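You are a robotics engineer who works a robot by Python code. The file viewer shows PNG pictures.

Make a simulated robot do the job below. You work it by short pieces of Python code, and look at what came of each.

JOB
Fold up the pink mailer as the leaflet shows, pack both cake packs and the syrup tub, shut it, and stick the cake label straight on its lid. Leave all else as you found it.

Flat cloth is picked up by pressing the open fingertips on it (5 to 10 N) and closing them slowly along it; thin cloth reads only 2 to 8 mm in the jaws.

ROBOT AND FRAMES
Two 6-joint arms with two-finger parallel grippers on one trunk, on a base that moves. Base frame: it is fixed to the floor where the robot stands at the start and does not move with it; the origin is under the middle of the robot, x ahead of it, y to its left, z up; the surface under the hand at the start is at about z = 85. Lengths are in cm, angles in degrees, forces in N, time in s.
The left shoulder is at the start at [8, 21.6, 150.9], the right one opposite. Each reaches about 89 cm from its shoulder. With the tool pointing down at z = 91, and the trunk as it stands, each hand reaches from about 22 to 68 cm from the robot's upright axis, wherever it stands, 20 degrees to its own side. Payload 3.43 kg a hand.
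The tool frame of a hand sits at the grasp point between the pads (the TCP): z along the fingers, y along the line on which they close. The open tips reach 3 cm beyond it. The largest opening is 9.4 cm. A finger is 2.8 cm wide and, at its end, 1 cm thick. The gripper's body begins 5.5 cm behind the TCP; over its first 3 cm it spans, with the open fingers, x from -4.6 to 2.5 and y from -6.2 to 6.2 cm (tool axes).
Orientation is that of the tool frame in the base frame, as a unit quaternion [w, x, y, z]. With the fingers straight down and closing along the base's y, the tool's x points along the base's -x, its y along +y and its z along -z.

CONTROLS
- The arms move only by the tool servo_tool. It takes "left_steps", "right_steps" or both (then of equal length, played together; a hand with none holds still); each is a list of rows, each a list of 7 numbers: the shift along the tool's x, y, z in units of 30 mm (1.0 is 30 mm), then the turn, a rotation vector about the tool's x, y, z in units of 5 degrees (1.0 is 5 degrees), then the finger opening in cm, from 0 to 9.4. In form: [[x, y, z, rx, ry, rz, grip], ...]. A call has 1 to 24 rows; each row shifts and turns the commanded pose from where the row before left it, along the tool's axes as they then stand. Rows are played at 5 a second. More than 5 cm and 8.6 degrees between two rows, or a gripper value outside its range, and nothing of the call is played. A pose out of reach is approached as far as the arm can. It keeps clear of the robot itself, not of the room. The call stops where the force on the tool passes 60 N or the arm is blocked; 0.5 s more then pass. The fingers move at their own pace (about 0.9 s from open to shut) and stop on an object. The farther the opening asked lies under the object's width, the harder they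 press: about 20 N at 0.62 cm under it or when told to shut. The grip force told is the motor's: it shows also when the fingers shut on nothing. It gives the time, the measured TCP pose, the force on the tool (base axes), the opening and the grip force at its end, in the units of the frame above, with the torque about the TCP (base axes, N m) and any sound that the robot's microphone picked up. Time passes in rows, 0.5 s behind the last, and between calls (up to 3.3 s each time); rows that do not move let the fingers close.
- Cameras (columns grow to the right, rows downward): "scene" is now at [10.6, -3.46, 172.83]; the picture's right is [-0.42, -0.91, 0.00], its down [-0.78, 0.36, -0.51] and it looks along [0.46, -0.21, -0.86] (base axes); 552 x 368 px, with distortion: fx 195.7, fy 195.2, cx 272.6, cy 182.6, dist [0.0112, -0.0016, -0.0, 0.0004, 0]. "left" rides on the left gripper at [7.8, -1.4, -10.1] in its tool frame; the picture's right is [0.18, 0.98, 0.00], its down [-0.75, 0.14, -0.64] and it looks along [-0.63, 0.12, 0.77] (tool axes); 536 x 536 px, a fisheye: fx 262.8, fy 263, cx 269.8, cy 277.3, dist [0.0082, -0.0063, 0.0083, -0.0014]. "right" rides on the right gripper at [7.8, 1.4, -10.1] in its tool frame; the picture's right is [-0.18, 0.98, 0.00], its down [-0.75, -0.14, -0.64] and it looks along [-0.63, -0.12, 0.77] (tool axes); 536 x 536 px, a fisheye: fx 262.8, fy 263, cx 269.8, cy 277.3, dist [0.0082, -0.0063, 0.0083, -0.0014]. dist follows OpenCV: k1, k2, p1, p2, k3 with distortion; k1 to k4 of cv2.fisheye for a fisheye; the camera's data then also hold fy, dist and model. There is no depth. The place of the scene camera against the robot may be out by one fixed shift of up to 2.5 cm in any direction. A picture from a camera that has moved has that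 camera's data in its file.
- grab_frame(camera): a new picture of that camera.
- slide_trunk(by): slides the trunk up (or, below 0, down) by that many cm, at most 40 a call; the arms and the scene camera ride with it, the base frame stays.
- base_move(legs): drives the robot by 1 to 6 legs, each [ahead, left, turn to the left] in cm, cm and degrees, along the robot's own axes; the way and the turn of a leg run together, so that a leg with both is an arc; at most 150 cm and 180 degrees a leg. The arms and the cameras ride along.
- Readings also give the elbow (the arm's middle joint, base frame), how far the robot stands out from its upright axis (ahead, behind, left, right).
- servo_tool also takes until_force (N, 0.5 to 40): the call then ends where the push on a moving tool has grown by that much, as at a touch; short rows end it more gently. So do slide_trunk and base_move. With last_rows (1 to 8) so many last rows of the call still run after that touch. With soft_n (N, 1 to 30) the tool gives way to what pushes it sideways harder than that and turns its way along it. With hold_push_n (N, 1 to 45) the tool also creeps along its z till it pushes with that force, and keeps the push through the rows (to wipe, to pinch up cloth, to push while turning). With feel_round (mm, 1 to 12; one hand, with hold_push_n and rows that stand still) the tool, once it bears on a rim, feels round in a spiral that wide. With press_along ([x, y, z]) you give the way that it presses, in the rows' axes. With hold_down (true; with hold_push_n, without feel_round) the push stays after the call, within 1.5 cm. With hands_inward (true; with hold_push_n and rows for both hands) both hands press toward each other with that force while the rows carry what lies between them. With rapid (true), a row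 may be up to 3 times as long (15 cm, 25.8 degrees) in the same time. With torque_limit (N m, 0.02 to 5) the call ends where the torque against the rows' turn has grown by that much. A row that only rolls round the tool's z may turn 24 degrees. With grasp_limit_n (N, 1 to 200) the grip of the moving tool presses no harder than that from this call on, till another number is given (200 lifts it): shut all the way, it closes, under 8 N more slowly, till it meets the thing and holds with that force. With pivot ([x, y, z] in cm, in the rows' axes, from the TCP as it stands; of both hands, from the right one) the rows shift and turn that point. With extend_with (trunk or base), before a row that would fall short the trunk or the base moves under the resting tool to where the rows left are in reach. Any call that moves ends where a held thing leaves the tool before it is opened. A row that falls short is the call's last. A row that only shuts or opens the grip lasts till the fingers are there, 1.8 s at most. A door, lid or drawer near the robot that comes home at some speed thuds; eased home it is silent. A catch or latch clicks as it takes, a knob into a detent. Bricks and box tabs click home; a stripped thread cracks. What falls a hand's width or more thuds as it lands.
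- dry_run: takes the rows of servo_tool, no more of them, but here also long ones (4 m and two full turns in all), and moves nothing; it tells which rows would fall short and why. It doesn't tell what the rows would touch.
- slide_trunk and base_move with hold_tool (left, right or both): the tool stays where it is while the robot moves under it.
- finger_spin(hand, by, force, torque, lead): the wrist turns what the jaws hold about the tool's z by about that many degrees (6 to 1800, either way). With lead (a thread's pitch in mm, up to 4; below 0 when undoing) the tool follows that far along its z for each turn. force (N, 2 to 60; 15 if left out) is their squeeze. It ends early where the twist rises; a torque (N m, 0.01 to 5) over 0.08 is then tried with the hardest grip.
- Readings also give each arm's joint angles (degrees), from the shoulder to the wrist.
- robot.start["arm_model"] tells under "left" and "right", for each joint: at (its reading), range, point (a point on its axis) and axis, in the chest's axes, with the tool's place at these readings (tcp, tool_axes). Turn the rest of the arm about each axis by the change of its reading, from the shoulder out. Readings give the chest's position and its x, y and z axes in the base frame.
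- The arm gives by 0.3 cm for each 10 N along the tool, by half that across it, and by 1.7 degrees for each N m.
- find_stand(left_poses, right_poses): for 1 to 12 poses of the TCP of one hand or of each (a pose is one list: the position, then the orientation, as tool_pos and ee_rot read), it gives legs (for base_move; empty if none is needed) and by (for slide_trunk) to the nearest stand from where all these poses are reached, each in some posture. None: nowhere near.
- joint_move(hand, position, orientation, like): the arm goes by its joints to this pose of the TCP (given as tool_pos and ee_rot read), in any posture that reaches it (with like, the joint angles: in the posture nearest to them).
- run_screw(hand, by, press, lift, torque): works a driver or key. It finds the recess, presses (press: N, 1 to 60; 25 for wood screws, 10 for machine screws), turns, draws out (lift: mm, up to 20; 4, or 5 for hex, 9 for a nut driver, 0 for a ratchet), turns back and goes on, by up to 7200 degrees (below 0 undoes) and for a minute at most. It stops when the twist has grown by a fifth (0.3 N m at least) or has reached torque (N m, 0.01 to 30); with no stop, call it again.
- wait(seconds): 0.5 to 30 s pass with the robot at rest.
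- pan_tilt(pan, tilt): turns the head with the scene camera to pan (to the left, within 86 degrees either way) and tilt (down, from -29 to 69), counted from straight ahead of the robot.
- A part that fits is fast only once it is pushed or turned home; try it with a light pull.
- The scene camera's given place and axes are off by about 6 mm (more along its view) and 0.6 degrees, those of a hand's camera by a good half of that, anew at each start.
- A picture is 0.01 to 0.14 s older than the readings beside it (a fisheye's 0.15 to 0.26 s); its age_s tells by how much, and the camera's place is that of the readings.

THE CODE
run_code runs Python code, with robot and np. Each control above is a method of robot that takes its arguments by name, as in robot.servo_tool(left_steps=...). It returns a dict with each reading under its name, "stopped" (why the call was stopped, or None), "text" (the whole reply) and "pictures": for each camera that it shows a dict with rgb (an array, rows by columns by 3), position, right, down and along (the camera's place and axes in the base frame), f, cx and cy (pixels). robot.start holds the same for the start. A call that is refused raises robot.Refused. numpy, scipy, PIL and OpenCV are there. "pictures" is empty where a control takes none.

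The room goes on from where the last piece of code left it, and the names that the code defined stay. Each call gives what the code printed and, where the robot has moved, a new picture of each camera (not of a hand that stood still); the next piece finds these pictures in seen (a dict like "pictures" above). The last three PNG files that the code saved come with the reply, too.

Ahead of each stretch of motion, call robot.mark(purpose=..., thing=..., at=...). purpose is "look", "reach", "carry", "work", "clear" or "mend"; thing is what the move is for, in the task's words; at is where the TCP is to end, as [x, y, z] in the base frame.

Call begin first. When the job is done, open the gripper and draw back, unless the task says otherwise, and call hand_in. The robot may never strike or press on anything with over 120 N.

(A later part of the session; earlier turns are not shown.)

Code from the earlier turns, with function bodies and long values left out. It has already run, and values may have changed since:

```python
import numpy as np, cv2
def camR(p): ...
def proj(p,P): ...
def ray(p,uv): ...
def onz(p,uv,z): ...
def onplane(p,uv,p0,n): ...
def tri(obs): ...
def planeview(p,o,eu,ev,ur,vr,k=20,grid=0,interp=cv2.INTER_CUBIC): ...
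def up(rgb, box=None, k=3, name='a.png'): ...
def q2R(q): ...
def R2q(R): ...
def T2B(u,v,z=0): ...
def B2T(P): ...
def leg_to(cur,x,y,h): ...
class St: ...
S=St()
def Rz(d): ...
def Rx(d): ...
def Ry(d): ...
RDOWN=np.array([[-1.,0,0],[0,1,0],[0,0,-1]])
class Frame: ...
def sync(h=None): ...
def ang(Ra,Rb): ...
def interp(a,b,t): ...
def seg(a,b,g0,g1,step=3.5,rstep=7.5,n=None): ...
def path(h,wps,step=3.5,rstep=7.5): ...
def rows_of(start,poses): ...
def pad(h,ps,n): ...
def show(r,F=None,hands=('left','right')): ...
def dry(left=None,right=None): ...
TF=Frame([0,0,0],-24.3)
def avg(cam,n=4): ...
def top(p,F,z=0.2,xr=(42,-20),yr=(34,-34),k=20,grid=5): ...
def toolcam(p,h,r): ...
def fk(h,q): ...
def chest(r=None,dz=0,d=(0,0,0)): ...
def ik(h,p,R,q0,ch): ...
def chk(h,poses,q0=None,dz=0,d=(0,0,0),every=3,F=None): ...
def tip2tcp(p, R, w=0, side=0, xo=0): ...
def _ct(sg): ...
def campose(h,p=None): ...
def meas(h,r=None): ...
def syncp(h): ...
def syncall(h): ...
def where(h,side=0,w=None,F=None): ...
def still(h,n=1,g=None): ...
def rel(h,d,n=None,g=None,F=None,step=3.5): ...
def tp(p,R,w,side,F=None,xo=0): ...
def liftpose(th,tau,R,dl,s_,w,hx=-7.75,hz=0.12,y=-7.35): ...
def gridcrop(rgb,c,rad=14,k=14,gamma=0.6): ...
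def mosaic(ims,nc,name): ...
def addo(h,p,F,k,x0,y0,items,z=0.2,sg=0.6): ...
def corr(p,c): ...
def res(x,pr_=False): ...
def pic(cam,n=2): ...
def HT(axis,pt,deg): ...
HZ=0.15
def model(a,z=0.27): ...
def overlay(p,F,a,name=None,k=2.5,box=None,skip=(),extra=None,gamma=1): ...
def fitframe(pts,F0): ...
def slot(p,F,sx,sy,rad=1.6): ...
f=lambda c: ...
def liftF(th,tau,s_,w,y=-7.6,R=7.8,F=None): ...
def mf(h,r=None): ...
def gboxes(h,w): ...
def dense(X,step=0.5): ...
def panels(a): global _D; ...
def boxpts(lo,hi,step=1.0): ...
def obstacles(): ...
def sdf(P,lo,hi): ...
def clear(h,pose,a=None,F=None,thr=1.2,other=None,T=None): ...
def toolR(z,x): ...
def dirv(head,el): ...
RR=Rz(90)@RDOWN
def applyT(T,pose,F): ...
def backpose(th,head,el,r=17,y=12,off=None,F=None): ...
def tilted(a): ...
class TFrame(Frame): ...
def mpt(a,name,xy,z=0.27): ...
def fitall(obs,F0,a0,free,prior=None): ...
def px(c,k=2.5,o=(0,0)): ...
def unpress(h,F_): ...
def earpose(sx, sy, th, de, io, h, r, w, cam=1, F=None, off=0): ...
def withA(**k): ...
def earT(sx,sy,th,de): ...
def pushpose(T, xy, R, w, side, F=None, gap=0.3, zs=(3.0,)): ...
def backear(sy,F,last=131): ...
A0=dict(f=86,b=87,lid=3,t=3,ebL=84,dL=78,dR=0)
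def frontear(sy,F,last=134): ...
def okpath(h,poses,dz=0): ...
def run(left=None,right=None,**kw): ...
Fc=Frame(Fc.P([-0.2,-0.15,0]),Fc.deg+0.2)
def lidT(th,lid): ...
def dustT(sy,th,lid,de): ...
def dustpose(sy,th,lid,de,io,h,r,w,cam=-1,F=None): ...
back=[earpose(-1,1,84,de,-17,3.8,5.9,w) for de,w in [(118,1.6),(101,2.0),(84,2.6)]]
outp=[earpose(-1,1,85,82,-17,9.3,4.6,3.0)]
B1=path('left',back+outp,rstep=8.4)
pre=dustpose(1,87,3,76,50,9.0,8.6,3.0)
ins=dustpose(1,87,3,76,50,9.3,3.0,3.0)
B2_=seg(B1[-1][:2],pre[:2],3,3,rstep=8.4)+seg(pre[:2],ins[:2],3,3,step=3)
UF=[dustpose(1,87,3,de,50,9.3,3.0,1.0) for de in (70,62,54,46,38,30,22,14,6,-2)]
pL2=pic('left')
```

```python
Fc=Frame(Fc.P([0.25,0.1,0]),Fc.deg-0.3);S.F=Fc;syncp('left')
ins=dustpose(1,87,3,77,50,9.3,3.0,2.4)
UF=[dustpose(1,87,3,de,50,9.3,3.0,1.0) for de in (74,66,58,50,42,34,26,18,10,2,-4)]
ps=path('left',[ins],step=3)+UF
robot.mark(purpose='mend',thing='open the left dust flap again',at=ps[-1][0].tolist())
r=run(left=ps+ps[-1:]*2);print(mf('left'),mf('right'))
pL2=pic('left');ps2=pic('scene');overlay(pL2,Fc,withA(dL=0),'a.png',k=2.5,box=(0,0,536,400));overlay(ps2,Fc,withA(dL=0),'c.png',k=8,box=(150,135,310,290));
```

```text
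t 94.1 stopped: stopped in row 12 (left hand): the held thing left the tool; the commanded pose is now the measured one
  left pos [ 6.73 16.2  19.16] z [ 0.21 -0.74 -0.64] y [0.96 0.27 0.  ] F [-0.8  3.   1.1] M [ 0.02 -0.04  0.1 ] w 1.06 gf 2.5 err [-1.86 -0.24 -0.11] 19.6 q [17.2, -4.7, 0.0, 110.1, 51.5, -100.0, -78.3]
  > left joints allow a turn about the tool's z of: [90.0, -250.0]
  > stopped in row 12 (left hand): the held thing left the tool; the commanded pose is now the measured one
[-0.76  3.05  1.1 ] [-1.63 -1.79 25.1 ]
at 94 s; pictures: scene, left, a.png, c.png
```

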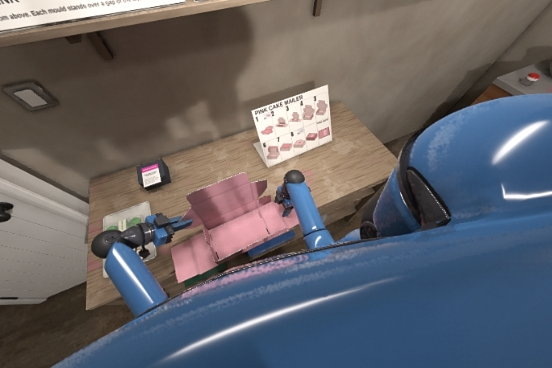

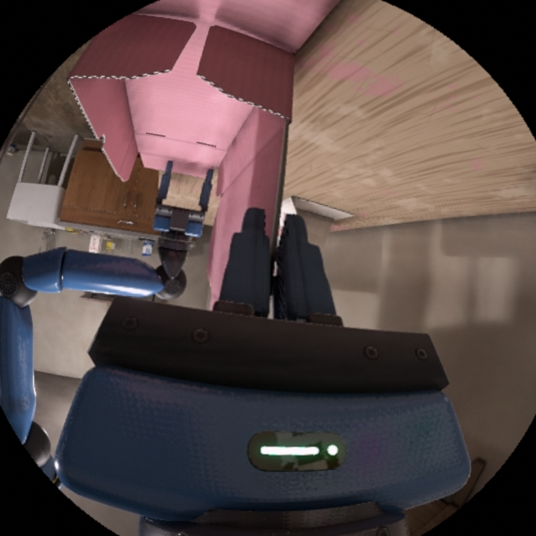

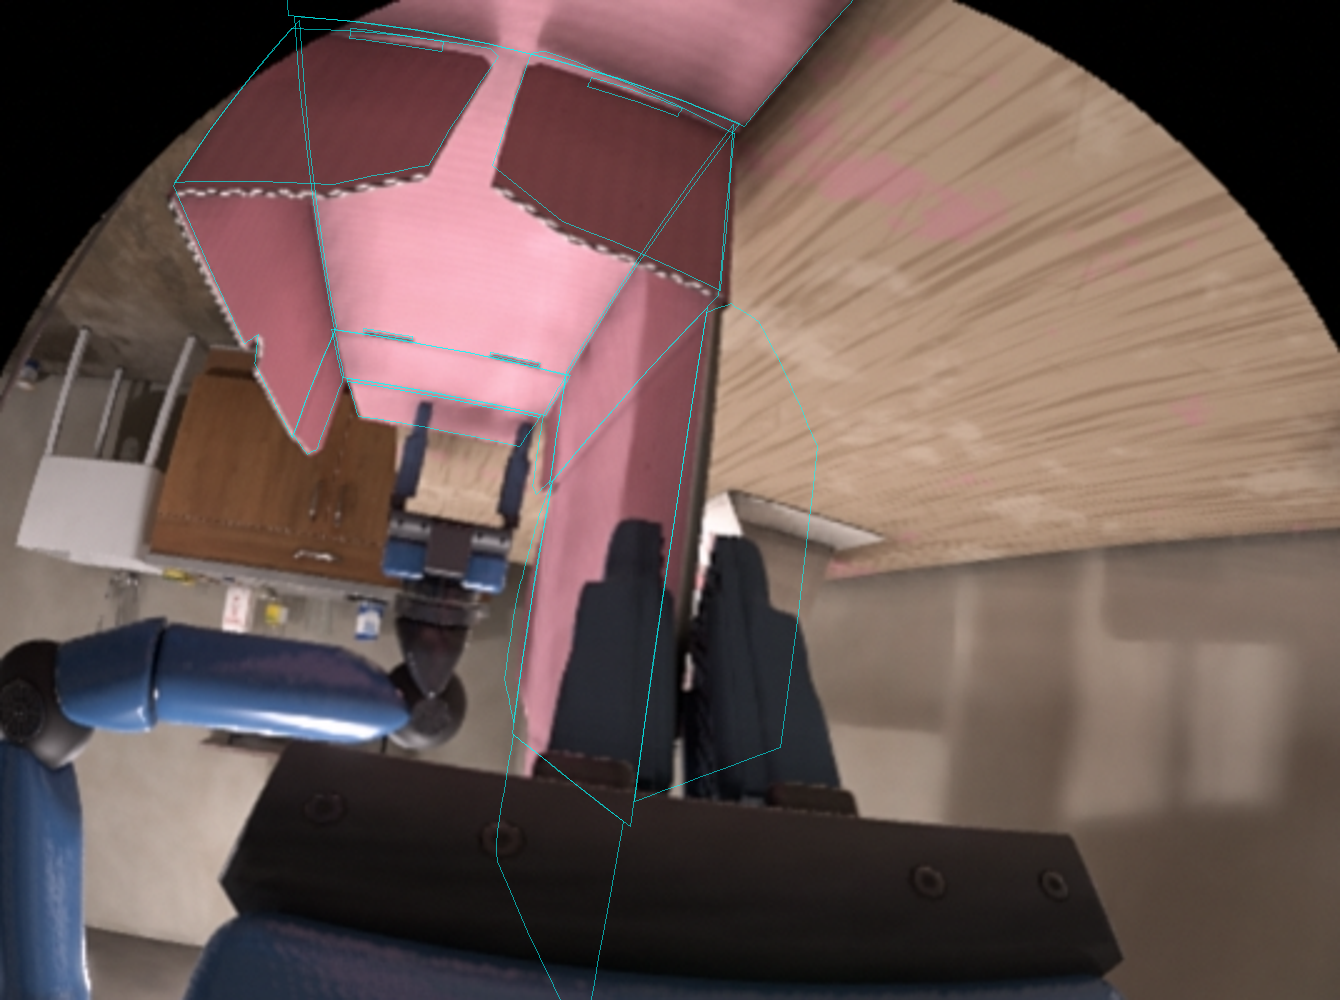

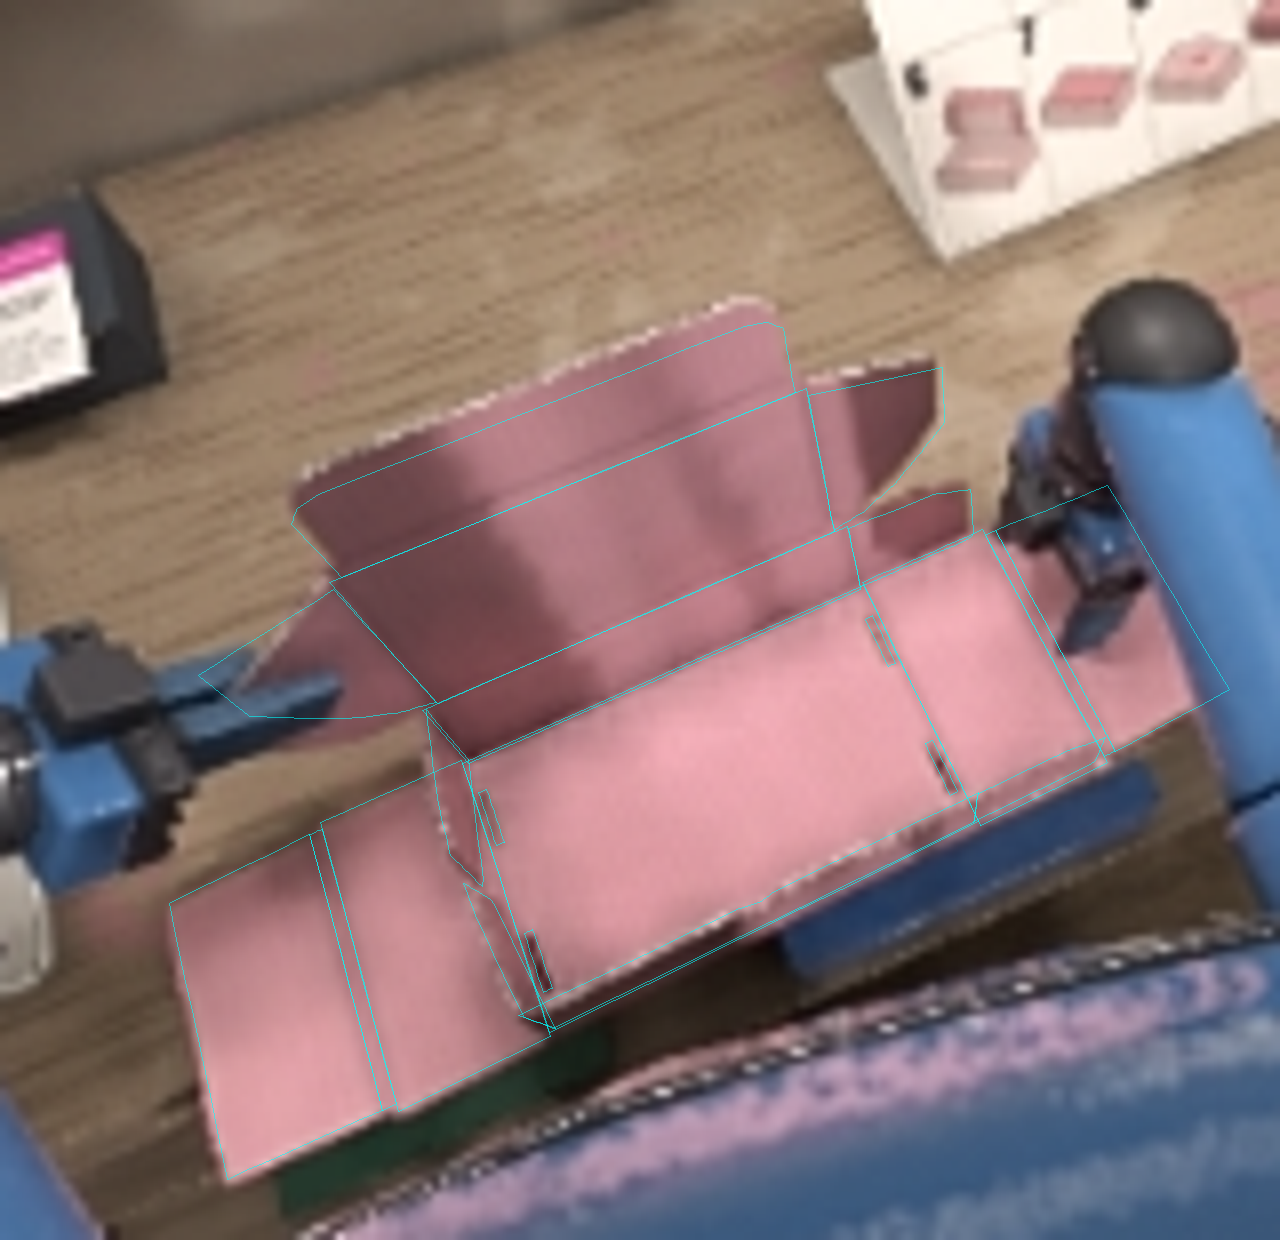

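```python
syncall('left')
UF=[dustpose(1,87,3,de,50,9.3,3.4,1.05) for de in (9,2,-4,-6)]
robot.mark(purpose='mend',thing='open the left dust flap again',at=UF[-1][0].tolist())
r=run(left=UF+UF[-1:]*2);print(mf('left'),mf('right'))
ps2=pic('scene');overlay(ps2,Fc,withA(dL=0),'c.png',k=8,box=(150,135,310,290));
```

```text
Traceback (most recent call last):
  File "code70", line 5, in <module>
    r=run(left=UF+UF[-1:]*2);print(mf('left'),mf('right'))
  File "code63", line 11, in run
    if p is not None: okpath(h,p)
                      ~~~~~~^^^^^
  File "code63", line 7, in okpath
    if e>0.05 or mg.min()<1.5: raise RuntimeError('row %d of %s out of range %s e=%.2f'%(i,h,q1.round(),e))
                               ^^^^^^^^^^^^^^^^^^^^^^^^^^^^^^^^^^^^^^^^^^^^^^^^^^^^^^^^^^^^^^^^^^^^^^^^^^^^
RuntimeError: row 3 of left out of range [  15.    8.    0.   96.   52. -114.  -92.] e=0.00
at 94 s; pictures: none, as the robot has not moved
```

```python
UF=[dustpose(1,87,3,de,50,9.3,3.4,1.05) for de in (9,2,-4)]
r=run(left=UF+UF[-1:]*2);print(mf('left'),mf('right'))
ps2=pic('scene');overlay(ps2,Fc,withA(dL=0),'c.png',k=8,box=(150,135,310,290));
```

```text
t 95.4 stopped: None
  left pos [ 8.47 16.87 19.23] z [-0.06 -0.76 -0.64] y [ 1.   -0.08 -0.01] F [-1.  -1.1 -1. ] M [-0.04  0.01  0.02] w 0.98 gf 0.9 err [-0.14  0.04 -0.04] 0.5 q [15.8, 6.8, 0.0, 97.4, 52.0, -113.8, -90.5]
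  > left joints allow a turn about the tool's z of: [80.0, -260.0]
[-0.25 -0.84 -1.48] [-2.1  -2.67 26.96]
at 95 s; pictures: scene, left, c.png
```

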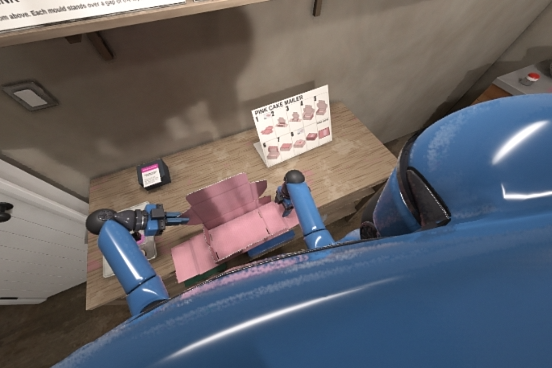

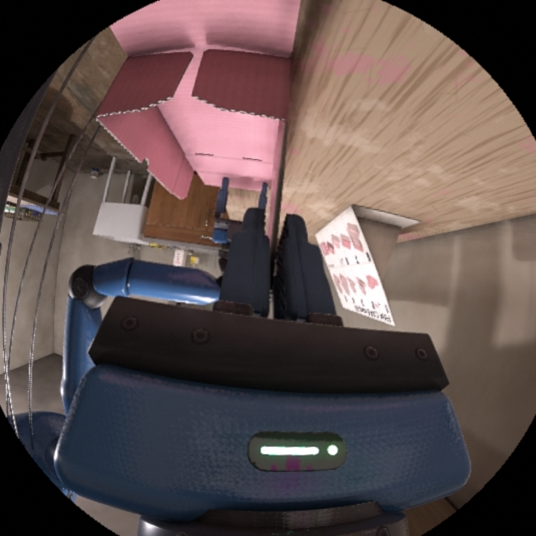

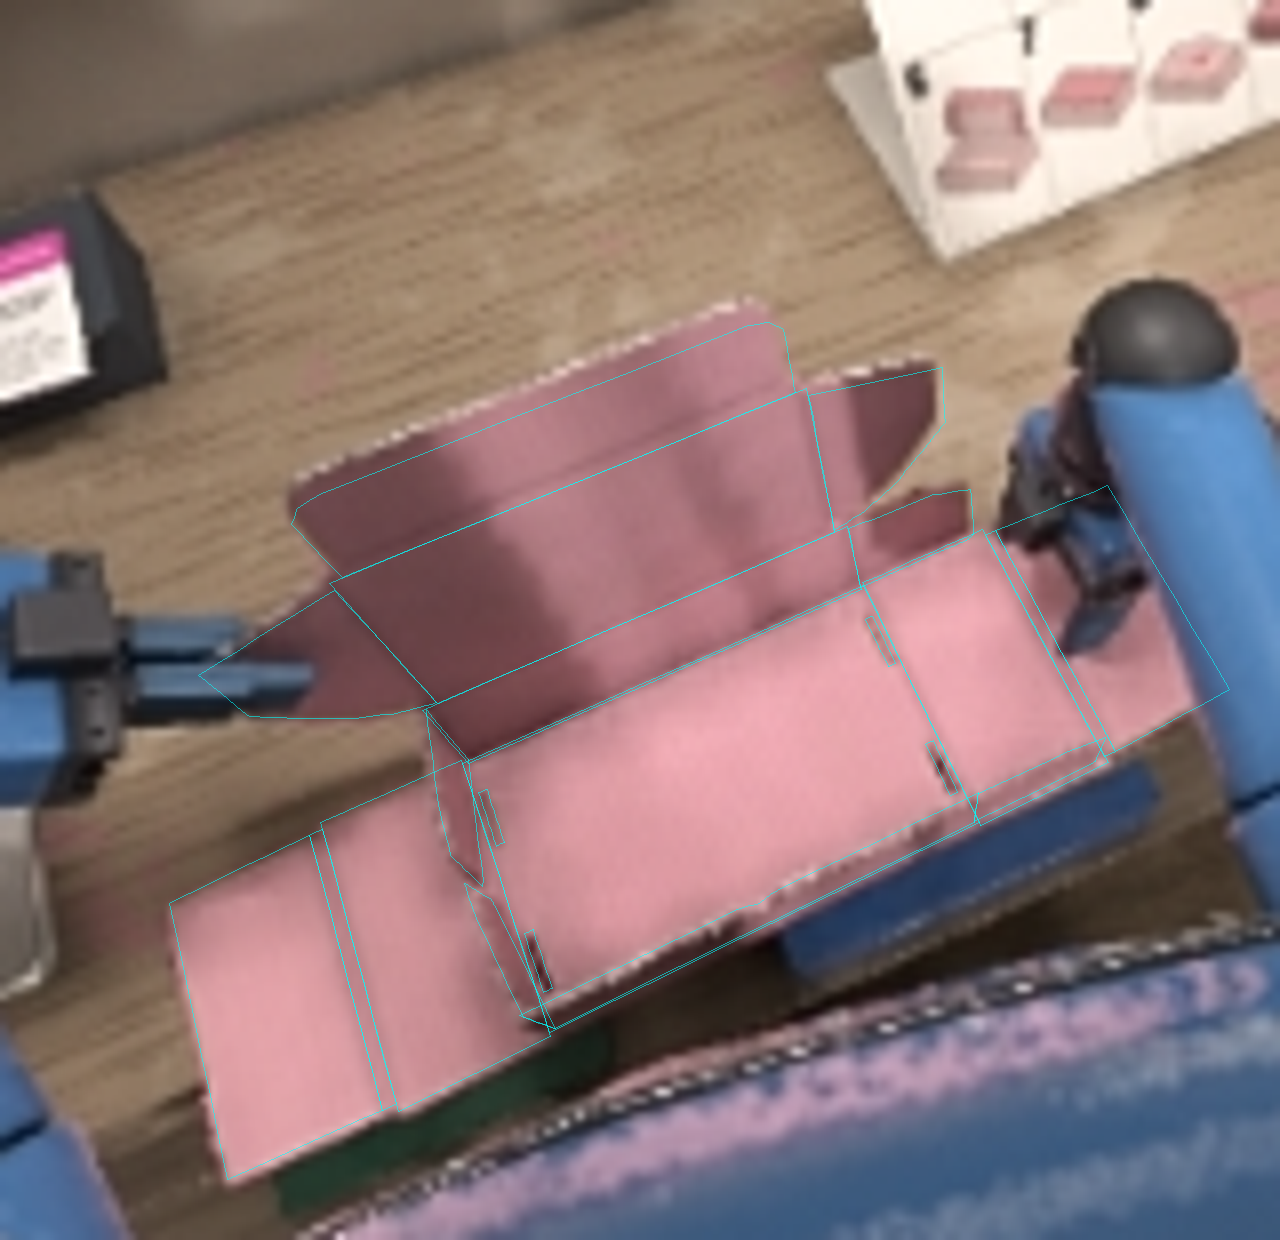

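```python
ps=still('left',1,3.5)+path('left',[dustpose(1,87,3,7,50,9.3,4.5,4.0),dustpose(1,87,3,12,50,9.6,9.3,4.0)],step=2.5)
robot.mark(purpose='clear',thing='left dust flap',at=ps[-1][0].tolist())
r=run(left=ps+ps[-1:]);print(mf('left'),mf('right'))
pL2=pic('left');ps2=pic('scene');overlay(pL2,Fc,withA(dL=10),'a.png',k=2.5,box=(0,0,536,400));overlay(ps2,Fc,withA(dL=10),'c.png',k=8,box=(150,135,310,290));
```

```text
t 97.2 stopped: None
  left pos [ 5.7  22.4  19.48] z [ 0.15 -0.75 -0.65] y [ 0.98  0.2  -0.01] F [-0.1 -0.1  0.2] M [ 0.02 -0.    0.03] w 3.99 gf 0.1 err [-0.1  -0.1  -0.09] 0.5 q [27.4, -0.9, 0.0, 107.0, 52.5, -111.5, -86.0]
  > left joints allow a turn about the tool's z of: [80.0, -250.0]
[-0.05 -0.13  0.2 ] [-1.25 -2.17 27.1 ]
at 97 s; pictures: scene, left, a.png, c.png
```

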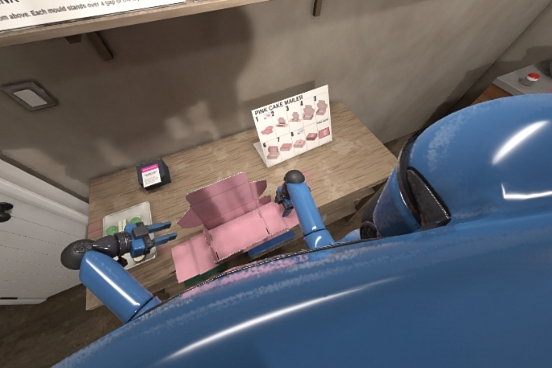

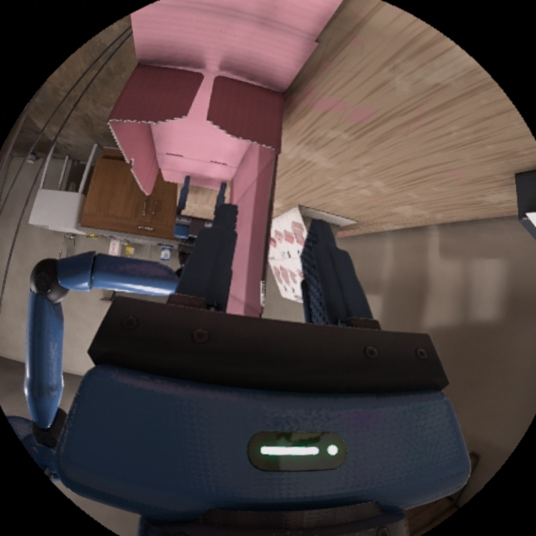

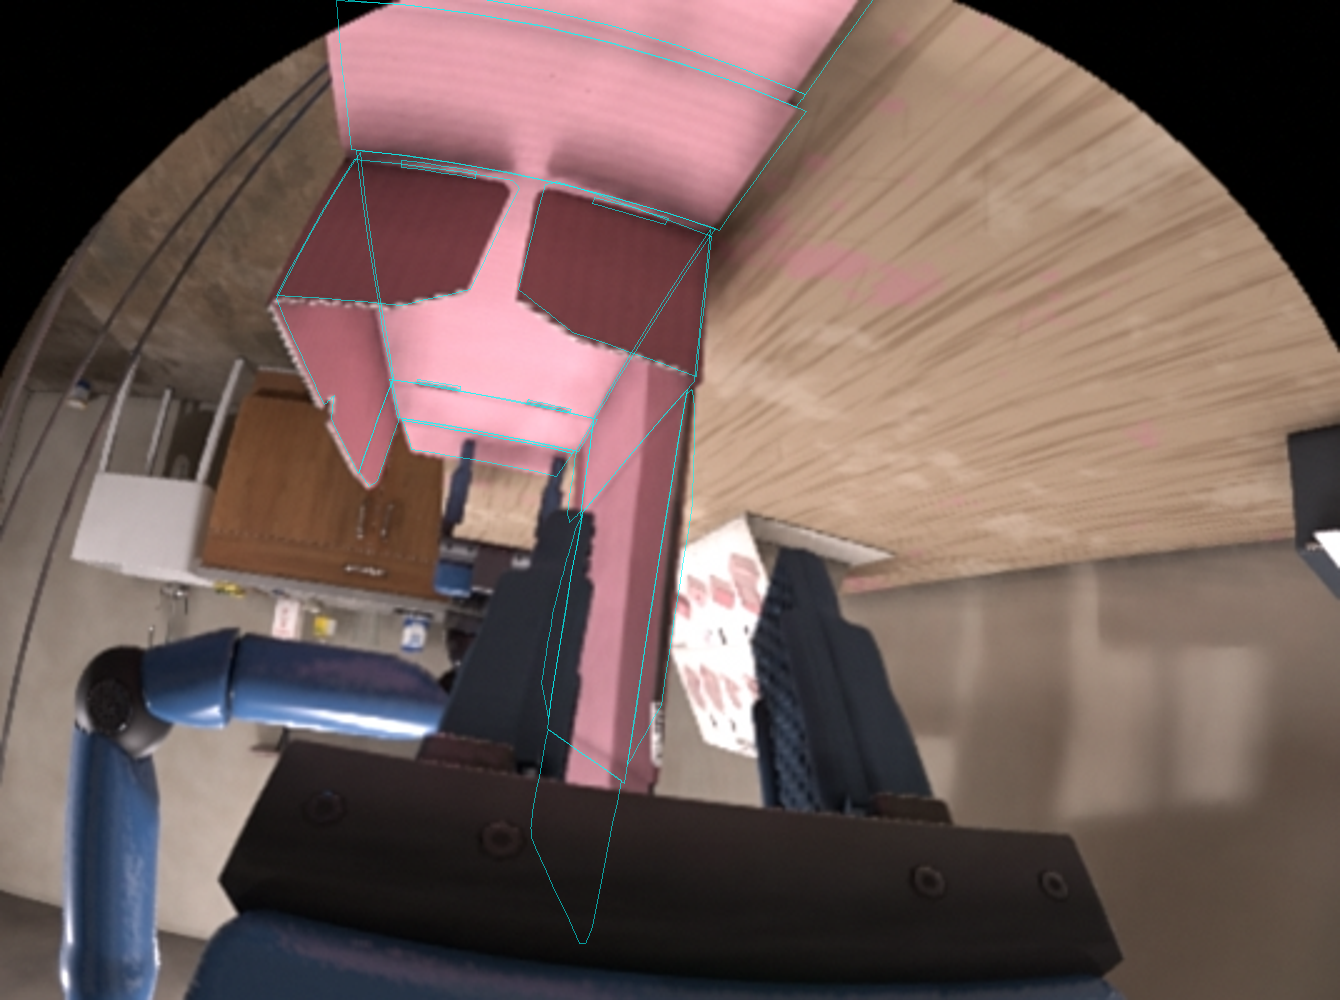

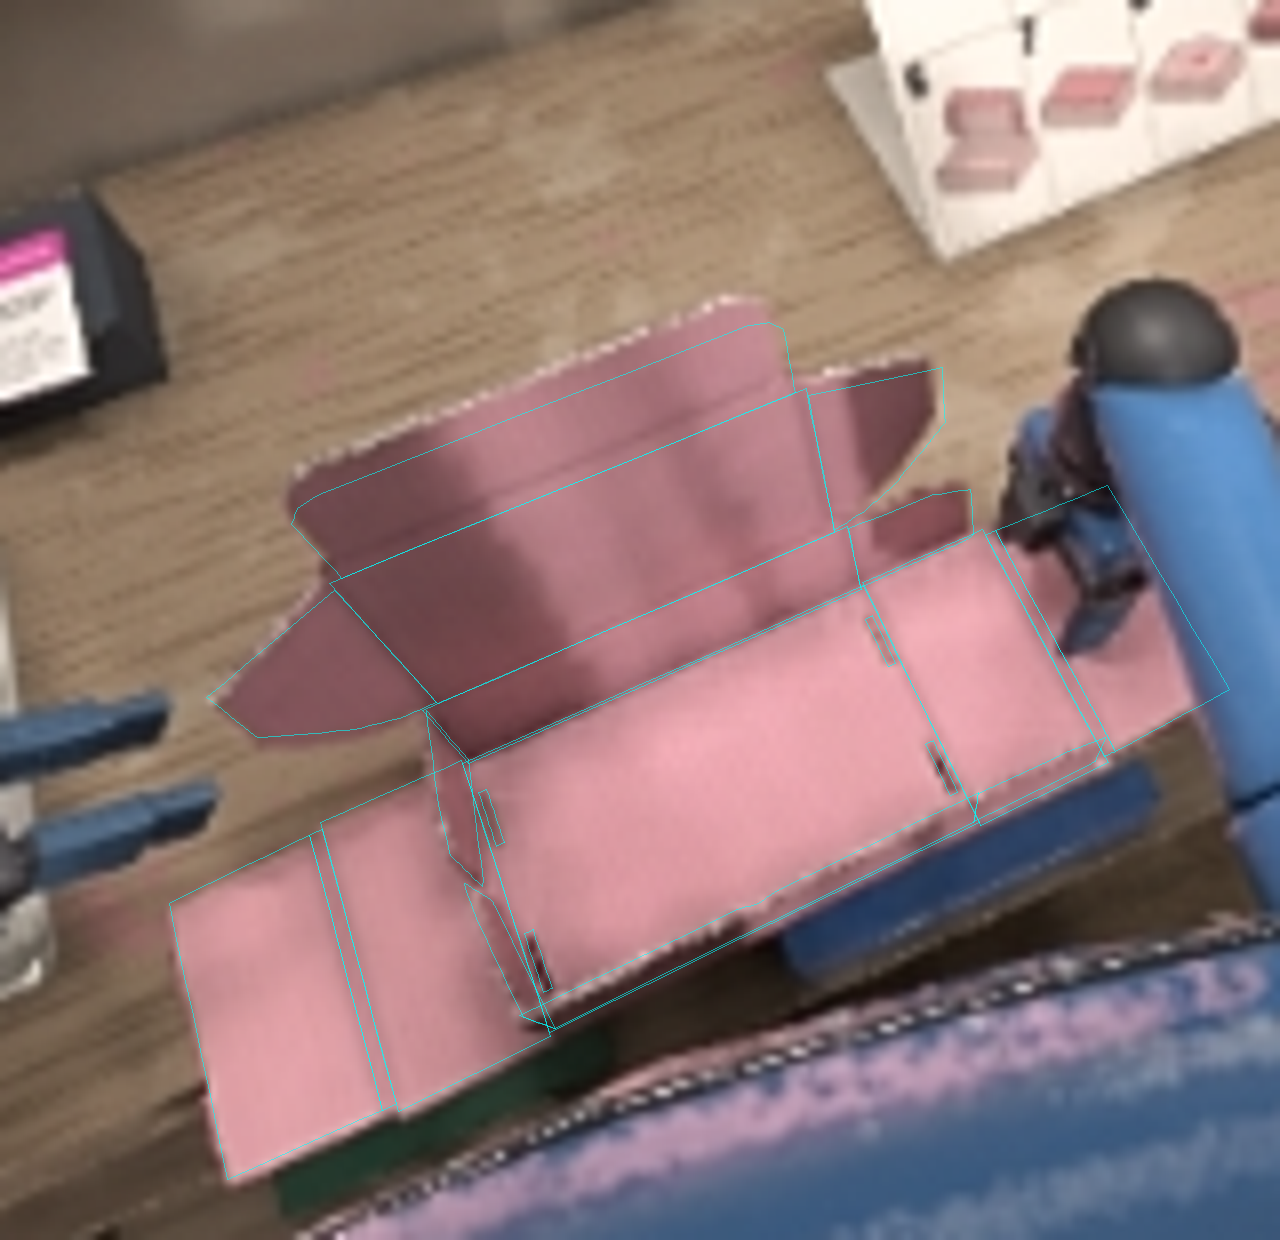

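```python
A0.update(dL=14,b=86.5,lid=1.5,t=1)
def dustpush(th,lid,de,R,w):
    T=dustT(1,th,lid,de);n=-T[:3,2];P=T[:3,:3]@np.array([15.7+9.3,11.15+4.6,HZ+0.3])+T[:3,3]
    C=np.array([[x,y,3.0] for x in (-1.4,1.4) for y in (-1-w/2,1+w/2)])@R.T
    d=C@n;wt=np.exp((d-d.max())/0.25);c=(C*wt[:,None]).sum(0)/wt.sum();c=c+n*(d.max()-c@n)
    return Fc.pose(P-c,R)+(w,)
Rd=lambda hd,el: toolR(dirv(hd,el),[0,0,-1])
pp=[(92,2,14,-62,40),(86,1,13,-56,40),(75,-1,9,-52,40),(64,-2,8,-50,40)]
PP=[dustpush(a_,b_,c_,Rd(hd,el),0) for a_,b_,c_,hd,el in pp]
syncp('left')
pre=tp([3.0,19.5,17.4],Rd(-68,40),0,0,Fc)
Lp=path('left',[pre]+PP,step=2.5)
for p in Lp[:5]: print(clear('left',p,A0,Fc,thr=0.9))
for x,p in zip(pp,PP): print(x,clear('left',p,withA(b=x[0],lid=x[1],dL=x[2]),Fc,thr=1.2))
q=chk('left',Lp,every=3)
def sideR(sy,tau): return Rx(-sy*tau)@RDOWN
print(sideR(1,40)[:,2])
def sidelift(sy,al,tau,w,x,s_=2.2,lead=10,F=None):
    # back of the inner finger under/behind the side panel chain
    R=sideR(sy,tau);a_=np.radians(al);b_=np.radians(al+lead)
    Hh=np.array([0,sy*(12.2+8.25*np.cos(a_)),HZ+8.25*np.sin(a_)]);d=np.array([0,sy*np.cos(b_),np.sin(b_)]);n=np.array([0,sy*np.sin(b_),-np.cos(b_)])
    if al+lead+tau<=90: p=Hh+7.9*d+0.3*n+s_*R[:,2]
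    else: p=Hh+(7.9-s_)*d+0.3*n
    p[0]=x
    return (F or Fc).pose(p-R@np.array([0,-sy*(w/2+1),3.0]),R)+(w,)
def sideroll(sy,ph,zo,x,r=5.0,yo=12.6,F=None):
    f_=np.radians(ph);Hh=np.array([12.2-0.7*min(1,ph/180),8.05+0.35*np.sin(min(f_,np.pi))])
    I=Hh+r*np.array([-np.sin(f_),np.cos(f_)])+0.32*np.array([np.cos(f_),np.sin(f_)]);O=np.array([yo,zo])
    v=O-I;w=np.linalg.norm(v);tau=np.degrees(np.arctan2(-v[1],v[0]));m=(I+O)/2
    return tp([x,sy*m[0],m[1]],sideR(sy,tau),w,0,F or Fc)
LS=[(-9,0,40,0,-5.9),(0,0,40,0,-5.9),(8,8,40,0,-5.9),(18,12,40,0,-5.5),(30,10,38,0,-4.5),(42,8,35,2,-3.5),(54,8,32,4,-2.5),(66,8,30,6,-1.5),(78,8,30,7,-1),(89,10,30,7,-1)]
WS=[sidelift(1,al,tau,w,x,lead=ld) for al,ld,tau,w,x in LS]
A1=withA(b=80,lid=0)
for (al,ld,*_),p in zip(LS,WS): print(al,Fc.inv(p[0]).round(1),clear('left',p,dict(A1,oL=max(al,0),iL=ld),Fc,thr=1.2))
chk('left',WS,q0=[20,-20,0,100,40,-70,-20],every=1)
```

```text
[]
[]
[]
[]
['dL:f+ -0.1']
(92, 2, 14, -62, 40) ['dL:f+u 0.1']
(86, 1, 13, -56, 40) ['dL:f+ 0.2']
(75, -1, 9, -52, 40) ['dL:f+ 0.2']
(64, -2, 8, -50, 40) ['dL:f+ 0.2']
0 [  28.   -6.  112.   52. -108.  -84.] e0.00 mg7 dq5 elb [-29.  23.  27.] wr [-1. 37. 33.] 
3 [ 21. -15. 118.  49. -93. -75.] e0.00 mg22 dq6 elb [-34.  21.  28.] wr [-4. 32. 31.] 
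6 [ 15. -10. 115.  45. -82. -63.] e0.00 mg32 dq3 elb [-32.  22.  27.] wr [-1. 30. 32.] 
8 [ 12.  -5. 110.  43. -78. -60.] e0.00 mg37 dq3 elb [-29.  23.  27.] wr [ 3. 29. 31.] 
[ 0.         -0.64278761 -0.76604444]
-9 [-5.9 29.4 -2.7] ['table:body -1.2', 'iL:f-u 0.9']
0 [-5.9 29.6 -0.2] ['table:body 0.1', 'iL:f- 0.0']
8 [-5.9 29.3  3.2] ['iL:f- 0.1']
18 [-5.5 28.3  6.4] ['iL:f- 0.1']
30 [-4.5 26.9  9.1] ['iL:f- 0.1']
42 [-3.5 25.7 11. ] ['iL:f- 0.1']
54 [-2.5 24.1 12.7] ['iL:f- 0.1']
66 [-1.5 22.4 13.7] ['iL:f- 0.2']
78 [-1.  20.  14.2] ['iL:f- 0.2']
89 [-1.  17.1 14.4] ['iL:f- 0.2']
0 [ 42.  -3.  73.  29. -98. -44.] e0.00 mg17 dq28 elb [-27.  24.  27.] wr [-6. 43. 13.] BAD
1 [  42.   -5.   80.   30. -102.  -42.] e0.00 mg13 dq7 elb [-28.  23.  27.] wr [-6. 43. 16.] 
2 [  42.   -7.   88.   31. -108.  -38.] e0.00 mg7 dq8 elb [-29.  22.  27.] wr [-6. 43. 19.] 
3 [  40.   -8.   96.   32. -112.  -33.] e0.00 mg3 dq7 elb [-30.  22.  27.] wr [-5. 41. 22.] 
4 [  36.  -10.  103.   33. -113.  -27.] e0.00 mg2 dq7 elb [-31.  21.  27.] wr [-4. 39. 25.] BAD
5 [  32.  -10.  108.   33. -113.  -22.] e0.00 mg2 dq5 elb [-31.  21.  27.] wr [-3. 37. 28.] BAD
6 [  26.  -10.  112.   31. -113.  -16.] e0.00 mg2 dq6 elb [-31.  21.  27.] wr [-2. 35. 30.] 
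7 [  21.  -10.  114.   30. -112.  -10.] e0.00 mg3 dq5 elb [-31.  22.  27.] wr [-1. 33. 31.] 
8 [  16.  -10.  115.   31. -111.   -6.] e0.00 mg4 dq5 elb [-32.  22.  27.] wr [-1. 30. 32.] 
9 [  11.  -11.  116.   31. -108.   -1.] e0.00 mg7 dq6 elb [-32.  22.  27.] wr [-1. 27. 32.]
at 97 s; pictures: none, as the robot has not moved
```

```python
def sideR(sy,tau,yaw=0): return Rz(sy*yaw)@Rx(-sy*tau)@RDOWN
def sidelift(sy,al,tau,w,x,s_=2.2,lead=10,yaw=0,F=None):
    R=sideR(sy,tau,yaw);a_=np.radians(al);b_=np.radians(al+lead)
    Hh=np.array([0,sy*(12.2+8.25*np.cos(a_)),HZ+8.25*np.sin(a_)]);d=np.array([0,sy*np.cos(b_),np.sin(b_)]);n=np.array([0,sy*np.sin(b_),-np.cos(b_)])
    if al+lead+tau<=90: p=Hh+7.9*d+0.3*n+s_*R[:,2]
    else: p=Hh+(7.9-s_)*d+0.3*n
    p[0]=x; p=p+n*1.4*abs(R[:,0]@n)
    return (F or Fc).pose(p-R@np.array([0,-sy*(w/2+1),3.0]),R)+(w,)
LS=[(-7,0,40,0,-5.9,25),(0,0,40,0,-5.9,25),(8,8,40,0,-5.9,25),(18,12,40,0,-5.5,25),(30,10,38,0,-4.5,23),(42,8,35,2,-3.5,20),(54,8,32,4,-2.5,16),(66,8,30,6,-1.5,12),(78,8,30,7,-1,7),(89,10,30,7,-1,3)]
WS=[sidelift(1,al,tau,w,x,lead=ld,yaw=yw) for al,ld,tau,w,x,yw in LS]
for (al,ld,*_),p in zip(LS,WS): print(al,Fc.inv(p[0]).round(1),clear('left',p,dict(A1,oL=max(al,0),iL=ld),Fc,thr=1.2))
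def rollpush(sy,ph,tau,w,x,r=5.5,F=None):
    # inner finger's tip on the inner panel, outer wall upright
    f_=np.radians(ph);Hh=np.array([12.2-0.7*min(1,ph/180),8.05+0.35*np.sin(min(f_,np.pi))+0.7*max(0,1-ph/60)])
    d=np.array([0,-sy*np.sin(f_),np.cos(f_)]);n=np.array([0,sy*np.cos(f_),np.sin(f_)])
    P=np.array([x,sy*Hh[0],Hh[1]])+r*d+0.32*n;R=sideR(sy,tau)
    C=np.array([[0,-sy*y,3.0] for y in (w/2,w/2+1)])@R.T;dd=-(C@n);wt=np.exp((dd-dd.max())/0.2);c=(C*wt[:,None]).sum(0)/wt.sum();c=c-n*(dd.max()+c@n)
    return (F or Fc).pose(P-c,R)+(w,)
RS=[(25,30,7),(40,31,7),(55,32,7),(70,33,7),(82,33,7)]
WR=[rollpush(1,*x,-1) for x in RS]
RS2=[(92,5.2),(105,4.5),(120,3.9),(135,3.5),(150,3.3),(163,3.2),(172,3.1)]
WR2=[sideroll(1,*x,-1,r=5.3) for x in RS2]
for x,p in zip(RS+RS2,WR+WR2): 
    R=Fc.R.T@p[1];print(x,'w',round(p[2],1),'O',Fc.inv(p[0]+p[1]@[0,p[2]/2,3]).round(1),'I',Fc.inv(p[0]+p[1]@[0,-p[2]/2,3]).round(1),clear('left',p,dict(A1,oL=90,iL=x[0],efL=90,ebL=90,b=85),Fc,thr=1.0,other=tp([0.8,-2,0.5],Rx(12)@RR,6,0,Fc)))
chk('left',WS+WR+WR2,q0=[40,-10,0,70,30,-85,-20],every=2)
```

```text
-7 [-7.  29.3 -2.2] ['iL:f-u 0.4']
0 [-7.  29.5 -0.2] ['iL:f- -0.2']
8 [-7.  29.3  3. ] ['iL:f- -0.0']
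18 [-6.6 28.3  6.1] ['iL:f-u -0.1']
30 [-5.5 27.   8.9] ['iL:f-u -0.0']
42 [-4.6 25.9 10.8] ['iL:f- 0.1']
54 [-3.6 24.3 12.5] ['iL:f- 0.2']
66 [-2.5 22.5 13.6] ['iL:f- 0.2']
78 [-1.7 20.1 14.2] ['iL:f- 0.2']
89 [-1.3 17.2 14.4] ['iL:f- 0.2']
(25, 30, 7) w 7 O [-1.  17.   9.8] I [-1.  10.9 13.3] ['iL:f- 0.2']
(40, 31, 7) w 7 O [-1.  15.5  8.9] I [-1.   9.5 12.5] ['iL:f- 0.1']
(55, 32, 7) w 7 O [-1.  14.1  7.8] I [-1.   8.2 11.5] ['iL:f- 0.0']
(70, 33, 7) w 7 O [-1.  13.   6.7] I [-1.   7.1 10.5] ['efL:f+ 0.9', 'ebL:f+ 1.0', 'oL:f+ 0.6', 'iL:f- 0.0']
(82, 33, 7) w 7 O [-1.  12.4  5.7] I [-1.   6.6  9.5] ['efL:f+ 0.3', 'ebL:f+ 0.5', 'oL:f+ 0.1', 'iL:f- 0.0']
(92, 5.2) w 6.9 O [-1.  12.6  5.2] I [-1.   6.5  8.5] ['efL:f+ 0.5', 'ebL:f+ 0.6', 'oL:f+ 0.3', 'iL:f- 0.0']
(105, 4.5) w 6.6 O [-1.  12.6  4.5] I [-1.   6.6  7.3] ['efL:f+ 0.5', 'ebL:f+ 0.6', 'oL:f+ 0.3', 'iL:f- 0.0']
(120, 3.9) w 6.0 O [-1.  12.6  3.9] I [-1.  7.  6.] ['efL:f+ 0.5', 'ebL:f+ 0.5', 'oL:f+ 0.3', 'iL:f- 0.1']
(135, 3.5) w 5.1 O [-1.  12.6  3.5] I [-1.   7.7  4.8] ['efL:f+ 0.5', 'ebL:f+ 0.5', 'oL:f+ 0.3', 'iL:f- 0.1']
(150, 3.3) w 3.9 O [-1.  12.6  3.3] I [-1.   8.7  3.8] ['efL:f+ 0.5', 'ebL:f+ 0.5', 'oL:f+ 0.3', 'rL:f+u 0.8', 'iL:f- 0.1']
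(163, 3.2) w 2.9 O [-1.  12.6  3.2] I [-1.   9.7  3.2] ['efL:f+u 0.5', 'ebL:f+ 0.5', 'oL:f+u 0.2', 'rL:f+u 0.2', 'iL:f- 0.1']
(172, 3.1) w 2.1 O [-1.  12.6  3.1] I [-1.  10.5  2.9] ['efL:f+u 0.1', 'ebL:f+u 0.4', 'oL:f+u -0.2', 'rL:f+u -0.2', 'iL:f- 0.1']
0 [ 50. -12.  83.  36. -90. -31.] e0.00 mg25 dq13 elb [-31.  20.  27.] wr [-13.  41.  13.] 
2 [ 50. -15.  96.  36. -97. -25.] e0.00 mg18 dq8 elb [-33.  18.  28.] wr [-13.  41.  19.] 
4 [  42.  -18.  109.   37. -102.  -14.] e0.00 mg13 dq6 elb [-34.  18.  28.] wr [-10.  39.  25.] 
6 [  30.  -16.  117.   32. -105.   -5.] e0.00 mg10 dq7 elb [-35.  19.  28.] wr [-7. 35. 30.] 
8 [  18.  -13.  118.   31. -107.   -1.] e0.00 mg8 dq6 elb [-33.  21.  28.] wr [-3. 30. 32.] 
10 [   7.  -12.  116.   31. -106.    2.] e0.00 mg9 dq4 elb [-32.  22.  27.] wr [-1. 26. 32.] 
12 [   3.  -12.  113.   33. -100.    4.] e0.00 mg15 dq3 elb [-33.  22.  27.] wr [-1. 24. 30.] 
14 [  0. -12. 109.  33. -95.   4.] e0.00 mg20 dq2 elb [-33.  23.  28.] wr [-1. 22. 27.] 
16 [ -5. -12. 108.  25. -93.   8.] e0.00 mg22 dq4 elb [-33.  23.  27.] wr [-1. 20. 27.] 
18 [-12. -11. 107.  14. -92.  14.] e0.00 mg23 dq6 elb [-32.  23.  27.] wr [-1. 16. 27.] 
20 [-22.  -9. 104.  -0. -96.  23.] e0.00 mg19 dq7 elb [-30.  23.  27.] wr [-1. 11. 27.] 
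21 [-25.  -8. 103.  -5. -97.  25.] e0.00 mg18 dq5 elb [-30.  23.  27.] wr [-1.  9. 26.]
at 97 s; pictures: none, as the robot has not moved
```

```python
import os,inspect
ps=pic('scene');pl=pic('left');pr=pic('right')
overlay(ps,Fc,A0,'a.png',k=7,box=(150,135,310,290))
up(pl['rgb'],k=2,name='b.png');up(ps['rgb'],k=2.5,name='c.png')
print(A0, TF.inv(Fc.o), Fc.deg-TF.deg)
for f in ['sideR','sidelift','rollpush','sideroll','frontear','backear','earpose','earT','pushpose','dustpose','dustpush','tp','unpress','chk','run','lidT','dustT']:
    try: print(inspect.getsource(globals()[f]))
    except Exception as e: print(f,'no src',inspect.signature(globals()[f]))
```

```text
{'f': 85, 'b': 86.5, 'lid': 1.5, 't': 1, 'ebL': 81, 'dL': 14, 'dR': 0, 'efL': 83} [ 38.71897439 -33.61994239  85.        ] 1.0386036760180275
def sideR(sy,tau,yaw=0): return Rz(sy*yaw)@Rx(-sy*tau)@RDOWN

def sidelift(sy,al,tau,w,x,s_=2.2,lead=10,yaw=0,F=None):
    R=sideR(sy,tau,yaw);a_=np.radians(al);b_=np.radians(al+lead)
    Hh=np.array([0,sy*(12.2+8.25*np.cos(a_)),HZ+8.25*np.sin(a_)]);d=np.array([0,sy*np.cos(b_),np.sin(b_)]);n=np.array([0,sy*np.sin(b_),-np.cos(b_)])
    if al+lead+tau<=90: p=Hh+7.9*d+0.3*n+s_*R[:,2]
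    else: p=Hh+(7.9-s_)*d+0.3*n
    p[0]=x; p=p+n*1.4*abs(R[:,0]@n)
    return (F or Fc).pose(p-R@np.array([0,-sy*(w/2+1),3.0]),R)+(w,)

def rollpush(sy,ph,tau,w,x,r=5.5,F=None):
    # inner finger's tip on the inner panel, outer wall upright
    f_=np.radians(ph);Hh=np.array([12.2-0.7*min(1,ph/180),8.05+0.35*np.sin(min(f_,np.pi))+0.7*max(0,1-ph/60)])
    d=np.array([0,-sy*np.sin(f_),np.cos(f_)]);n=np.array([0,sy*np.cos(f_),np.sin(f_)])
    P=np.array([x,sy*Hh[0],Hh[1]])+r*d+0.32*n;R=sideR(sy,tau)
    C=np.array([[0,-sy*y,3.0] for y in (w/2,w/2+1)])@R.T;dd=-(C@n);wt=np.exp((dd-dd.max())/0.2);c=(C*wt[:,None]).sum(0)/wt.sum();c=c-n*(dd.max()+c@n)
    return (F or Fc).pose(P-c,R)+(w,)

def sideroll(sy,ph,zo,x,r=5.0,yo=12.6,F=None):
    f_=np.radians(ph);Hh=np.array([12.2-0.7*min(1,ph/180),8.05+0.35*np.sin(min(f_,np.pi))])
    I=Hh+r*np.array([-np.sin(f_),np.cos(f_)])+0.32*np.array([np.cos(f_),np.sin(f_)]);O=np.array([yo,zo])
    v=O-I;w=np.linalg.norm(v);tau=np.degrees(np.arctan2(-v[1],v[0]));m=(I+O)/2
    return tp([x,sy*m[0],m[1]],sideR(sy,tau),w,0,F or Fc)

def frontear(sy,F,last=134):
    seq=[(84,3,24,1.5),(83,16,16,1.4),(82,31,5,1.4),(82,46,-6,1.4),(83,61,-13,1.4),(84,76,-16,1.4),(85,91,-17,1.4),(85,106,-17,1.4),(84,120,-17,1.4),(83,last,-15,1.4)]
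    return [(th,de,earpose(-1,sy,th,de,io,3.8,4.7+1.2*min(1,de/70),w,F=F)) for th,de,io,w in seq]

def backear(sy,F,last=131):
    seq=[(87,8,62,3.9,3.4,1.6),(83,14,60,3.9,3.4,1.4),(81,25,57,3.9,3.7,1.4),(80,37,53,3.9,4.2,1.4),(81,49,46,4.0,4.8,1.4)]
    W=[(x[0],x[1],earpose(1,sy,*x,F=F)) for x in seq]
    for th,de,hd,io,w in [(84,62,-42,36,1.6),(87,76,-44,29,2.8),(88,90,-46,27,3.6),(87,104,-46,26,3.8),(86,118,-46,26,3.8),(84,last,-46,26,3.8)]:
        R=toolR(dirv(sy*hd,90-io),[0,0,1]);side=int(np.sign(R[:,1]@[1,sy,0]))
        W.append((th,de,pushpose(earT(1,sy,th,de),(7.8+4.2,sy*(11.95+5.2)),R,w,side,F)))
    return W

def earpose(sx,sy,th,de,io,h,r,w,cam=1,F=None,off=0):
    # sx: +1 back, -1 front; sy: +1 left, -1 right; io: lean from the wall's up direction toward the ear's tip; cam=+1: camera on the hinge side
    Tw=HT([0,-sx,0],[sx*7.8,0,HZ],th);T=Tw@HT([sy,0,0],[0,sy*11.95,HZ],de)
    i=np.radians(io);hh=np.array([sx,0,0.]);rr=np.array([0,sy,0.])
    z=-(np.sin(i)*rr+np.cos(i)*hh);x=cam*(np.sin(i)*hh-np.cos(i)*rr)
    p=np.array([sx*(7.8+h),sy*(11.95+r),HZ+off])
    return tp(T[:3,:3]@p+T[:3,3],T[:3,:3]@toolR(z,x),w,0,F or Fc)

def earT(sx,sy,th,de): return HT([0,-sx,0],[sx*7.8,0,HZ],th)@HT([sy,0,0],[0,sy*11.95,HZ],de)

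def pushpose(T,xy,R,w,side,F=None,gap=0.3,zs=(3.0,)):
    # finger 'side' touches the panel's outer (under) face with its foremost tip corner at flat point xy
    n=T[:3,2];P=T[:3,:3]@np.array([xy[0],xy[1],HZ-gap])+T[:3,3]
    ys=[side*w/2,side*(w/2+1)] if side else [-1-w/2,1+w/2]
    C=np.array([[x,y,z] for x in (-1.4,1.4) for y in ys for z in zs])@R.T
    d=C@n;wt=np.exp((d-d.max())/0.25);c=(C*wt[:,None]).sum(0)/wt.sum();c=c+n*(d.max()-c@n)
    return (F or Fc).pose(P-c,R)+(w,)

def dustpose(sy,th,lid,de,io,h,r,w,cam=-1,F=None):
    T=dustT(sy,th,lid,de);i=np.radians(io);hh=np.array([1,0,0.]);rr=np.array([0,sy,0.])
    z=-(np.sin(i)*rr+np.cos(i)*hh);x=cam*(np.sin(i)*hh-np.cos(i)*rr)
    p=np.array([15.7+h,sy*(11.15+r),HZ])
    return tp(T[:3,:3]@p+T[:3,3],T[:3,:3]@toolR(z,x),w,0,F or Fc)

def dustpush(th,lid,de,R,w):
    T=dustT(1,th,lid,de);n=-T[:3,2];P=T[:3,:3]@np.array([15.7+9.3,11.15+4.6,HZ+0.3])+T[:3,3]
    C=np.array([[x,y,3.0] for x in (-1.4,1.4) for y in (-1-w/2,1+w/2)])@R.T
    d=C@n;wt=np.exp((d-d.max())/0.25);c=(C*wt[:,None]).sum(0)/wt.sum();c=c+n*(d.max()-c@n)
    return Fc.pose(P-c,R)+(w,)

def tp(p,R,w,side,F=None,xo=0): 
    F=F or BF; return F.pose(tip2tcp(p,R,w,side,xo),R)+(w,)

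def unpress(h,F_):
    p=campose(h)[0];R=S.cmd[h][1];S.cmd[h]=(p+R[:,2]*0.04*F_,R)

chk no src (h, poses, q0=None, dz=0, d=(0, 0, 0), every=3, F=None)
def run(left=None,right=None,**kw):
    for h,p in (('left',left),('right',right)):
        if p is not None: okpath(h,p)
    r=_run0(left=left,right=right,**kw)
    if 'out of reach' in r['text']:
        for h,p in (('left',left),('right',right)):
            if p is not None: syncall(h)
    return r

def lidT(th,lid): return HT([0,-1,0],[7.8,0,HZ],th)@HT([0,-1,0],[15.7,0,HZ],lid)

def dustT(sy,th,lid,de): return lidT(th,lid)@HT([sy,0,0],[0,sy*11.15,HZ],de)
at 97 s; pictures: a.png, b.png, c.png
```

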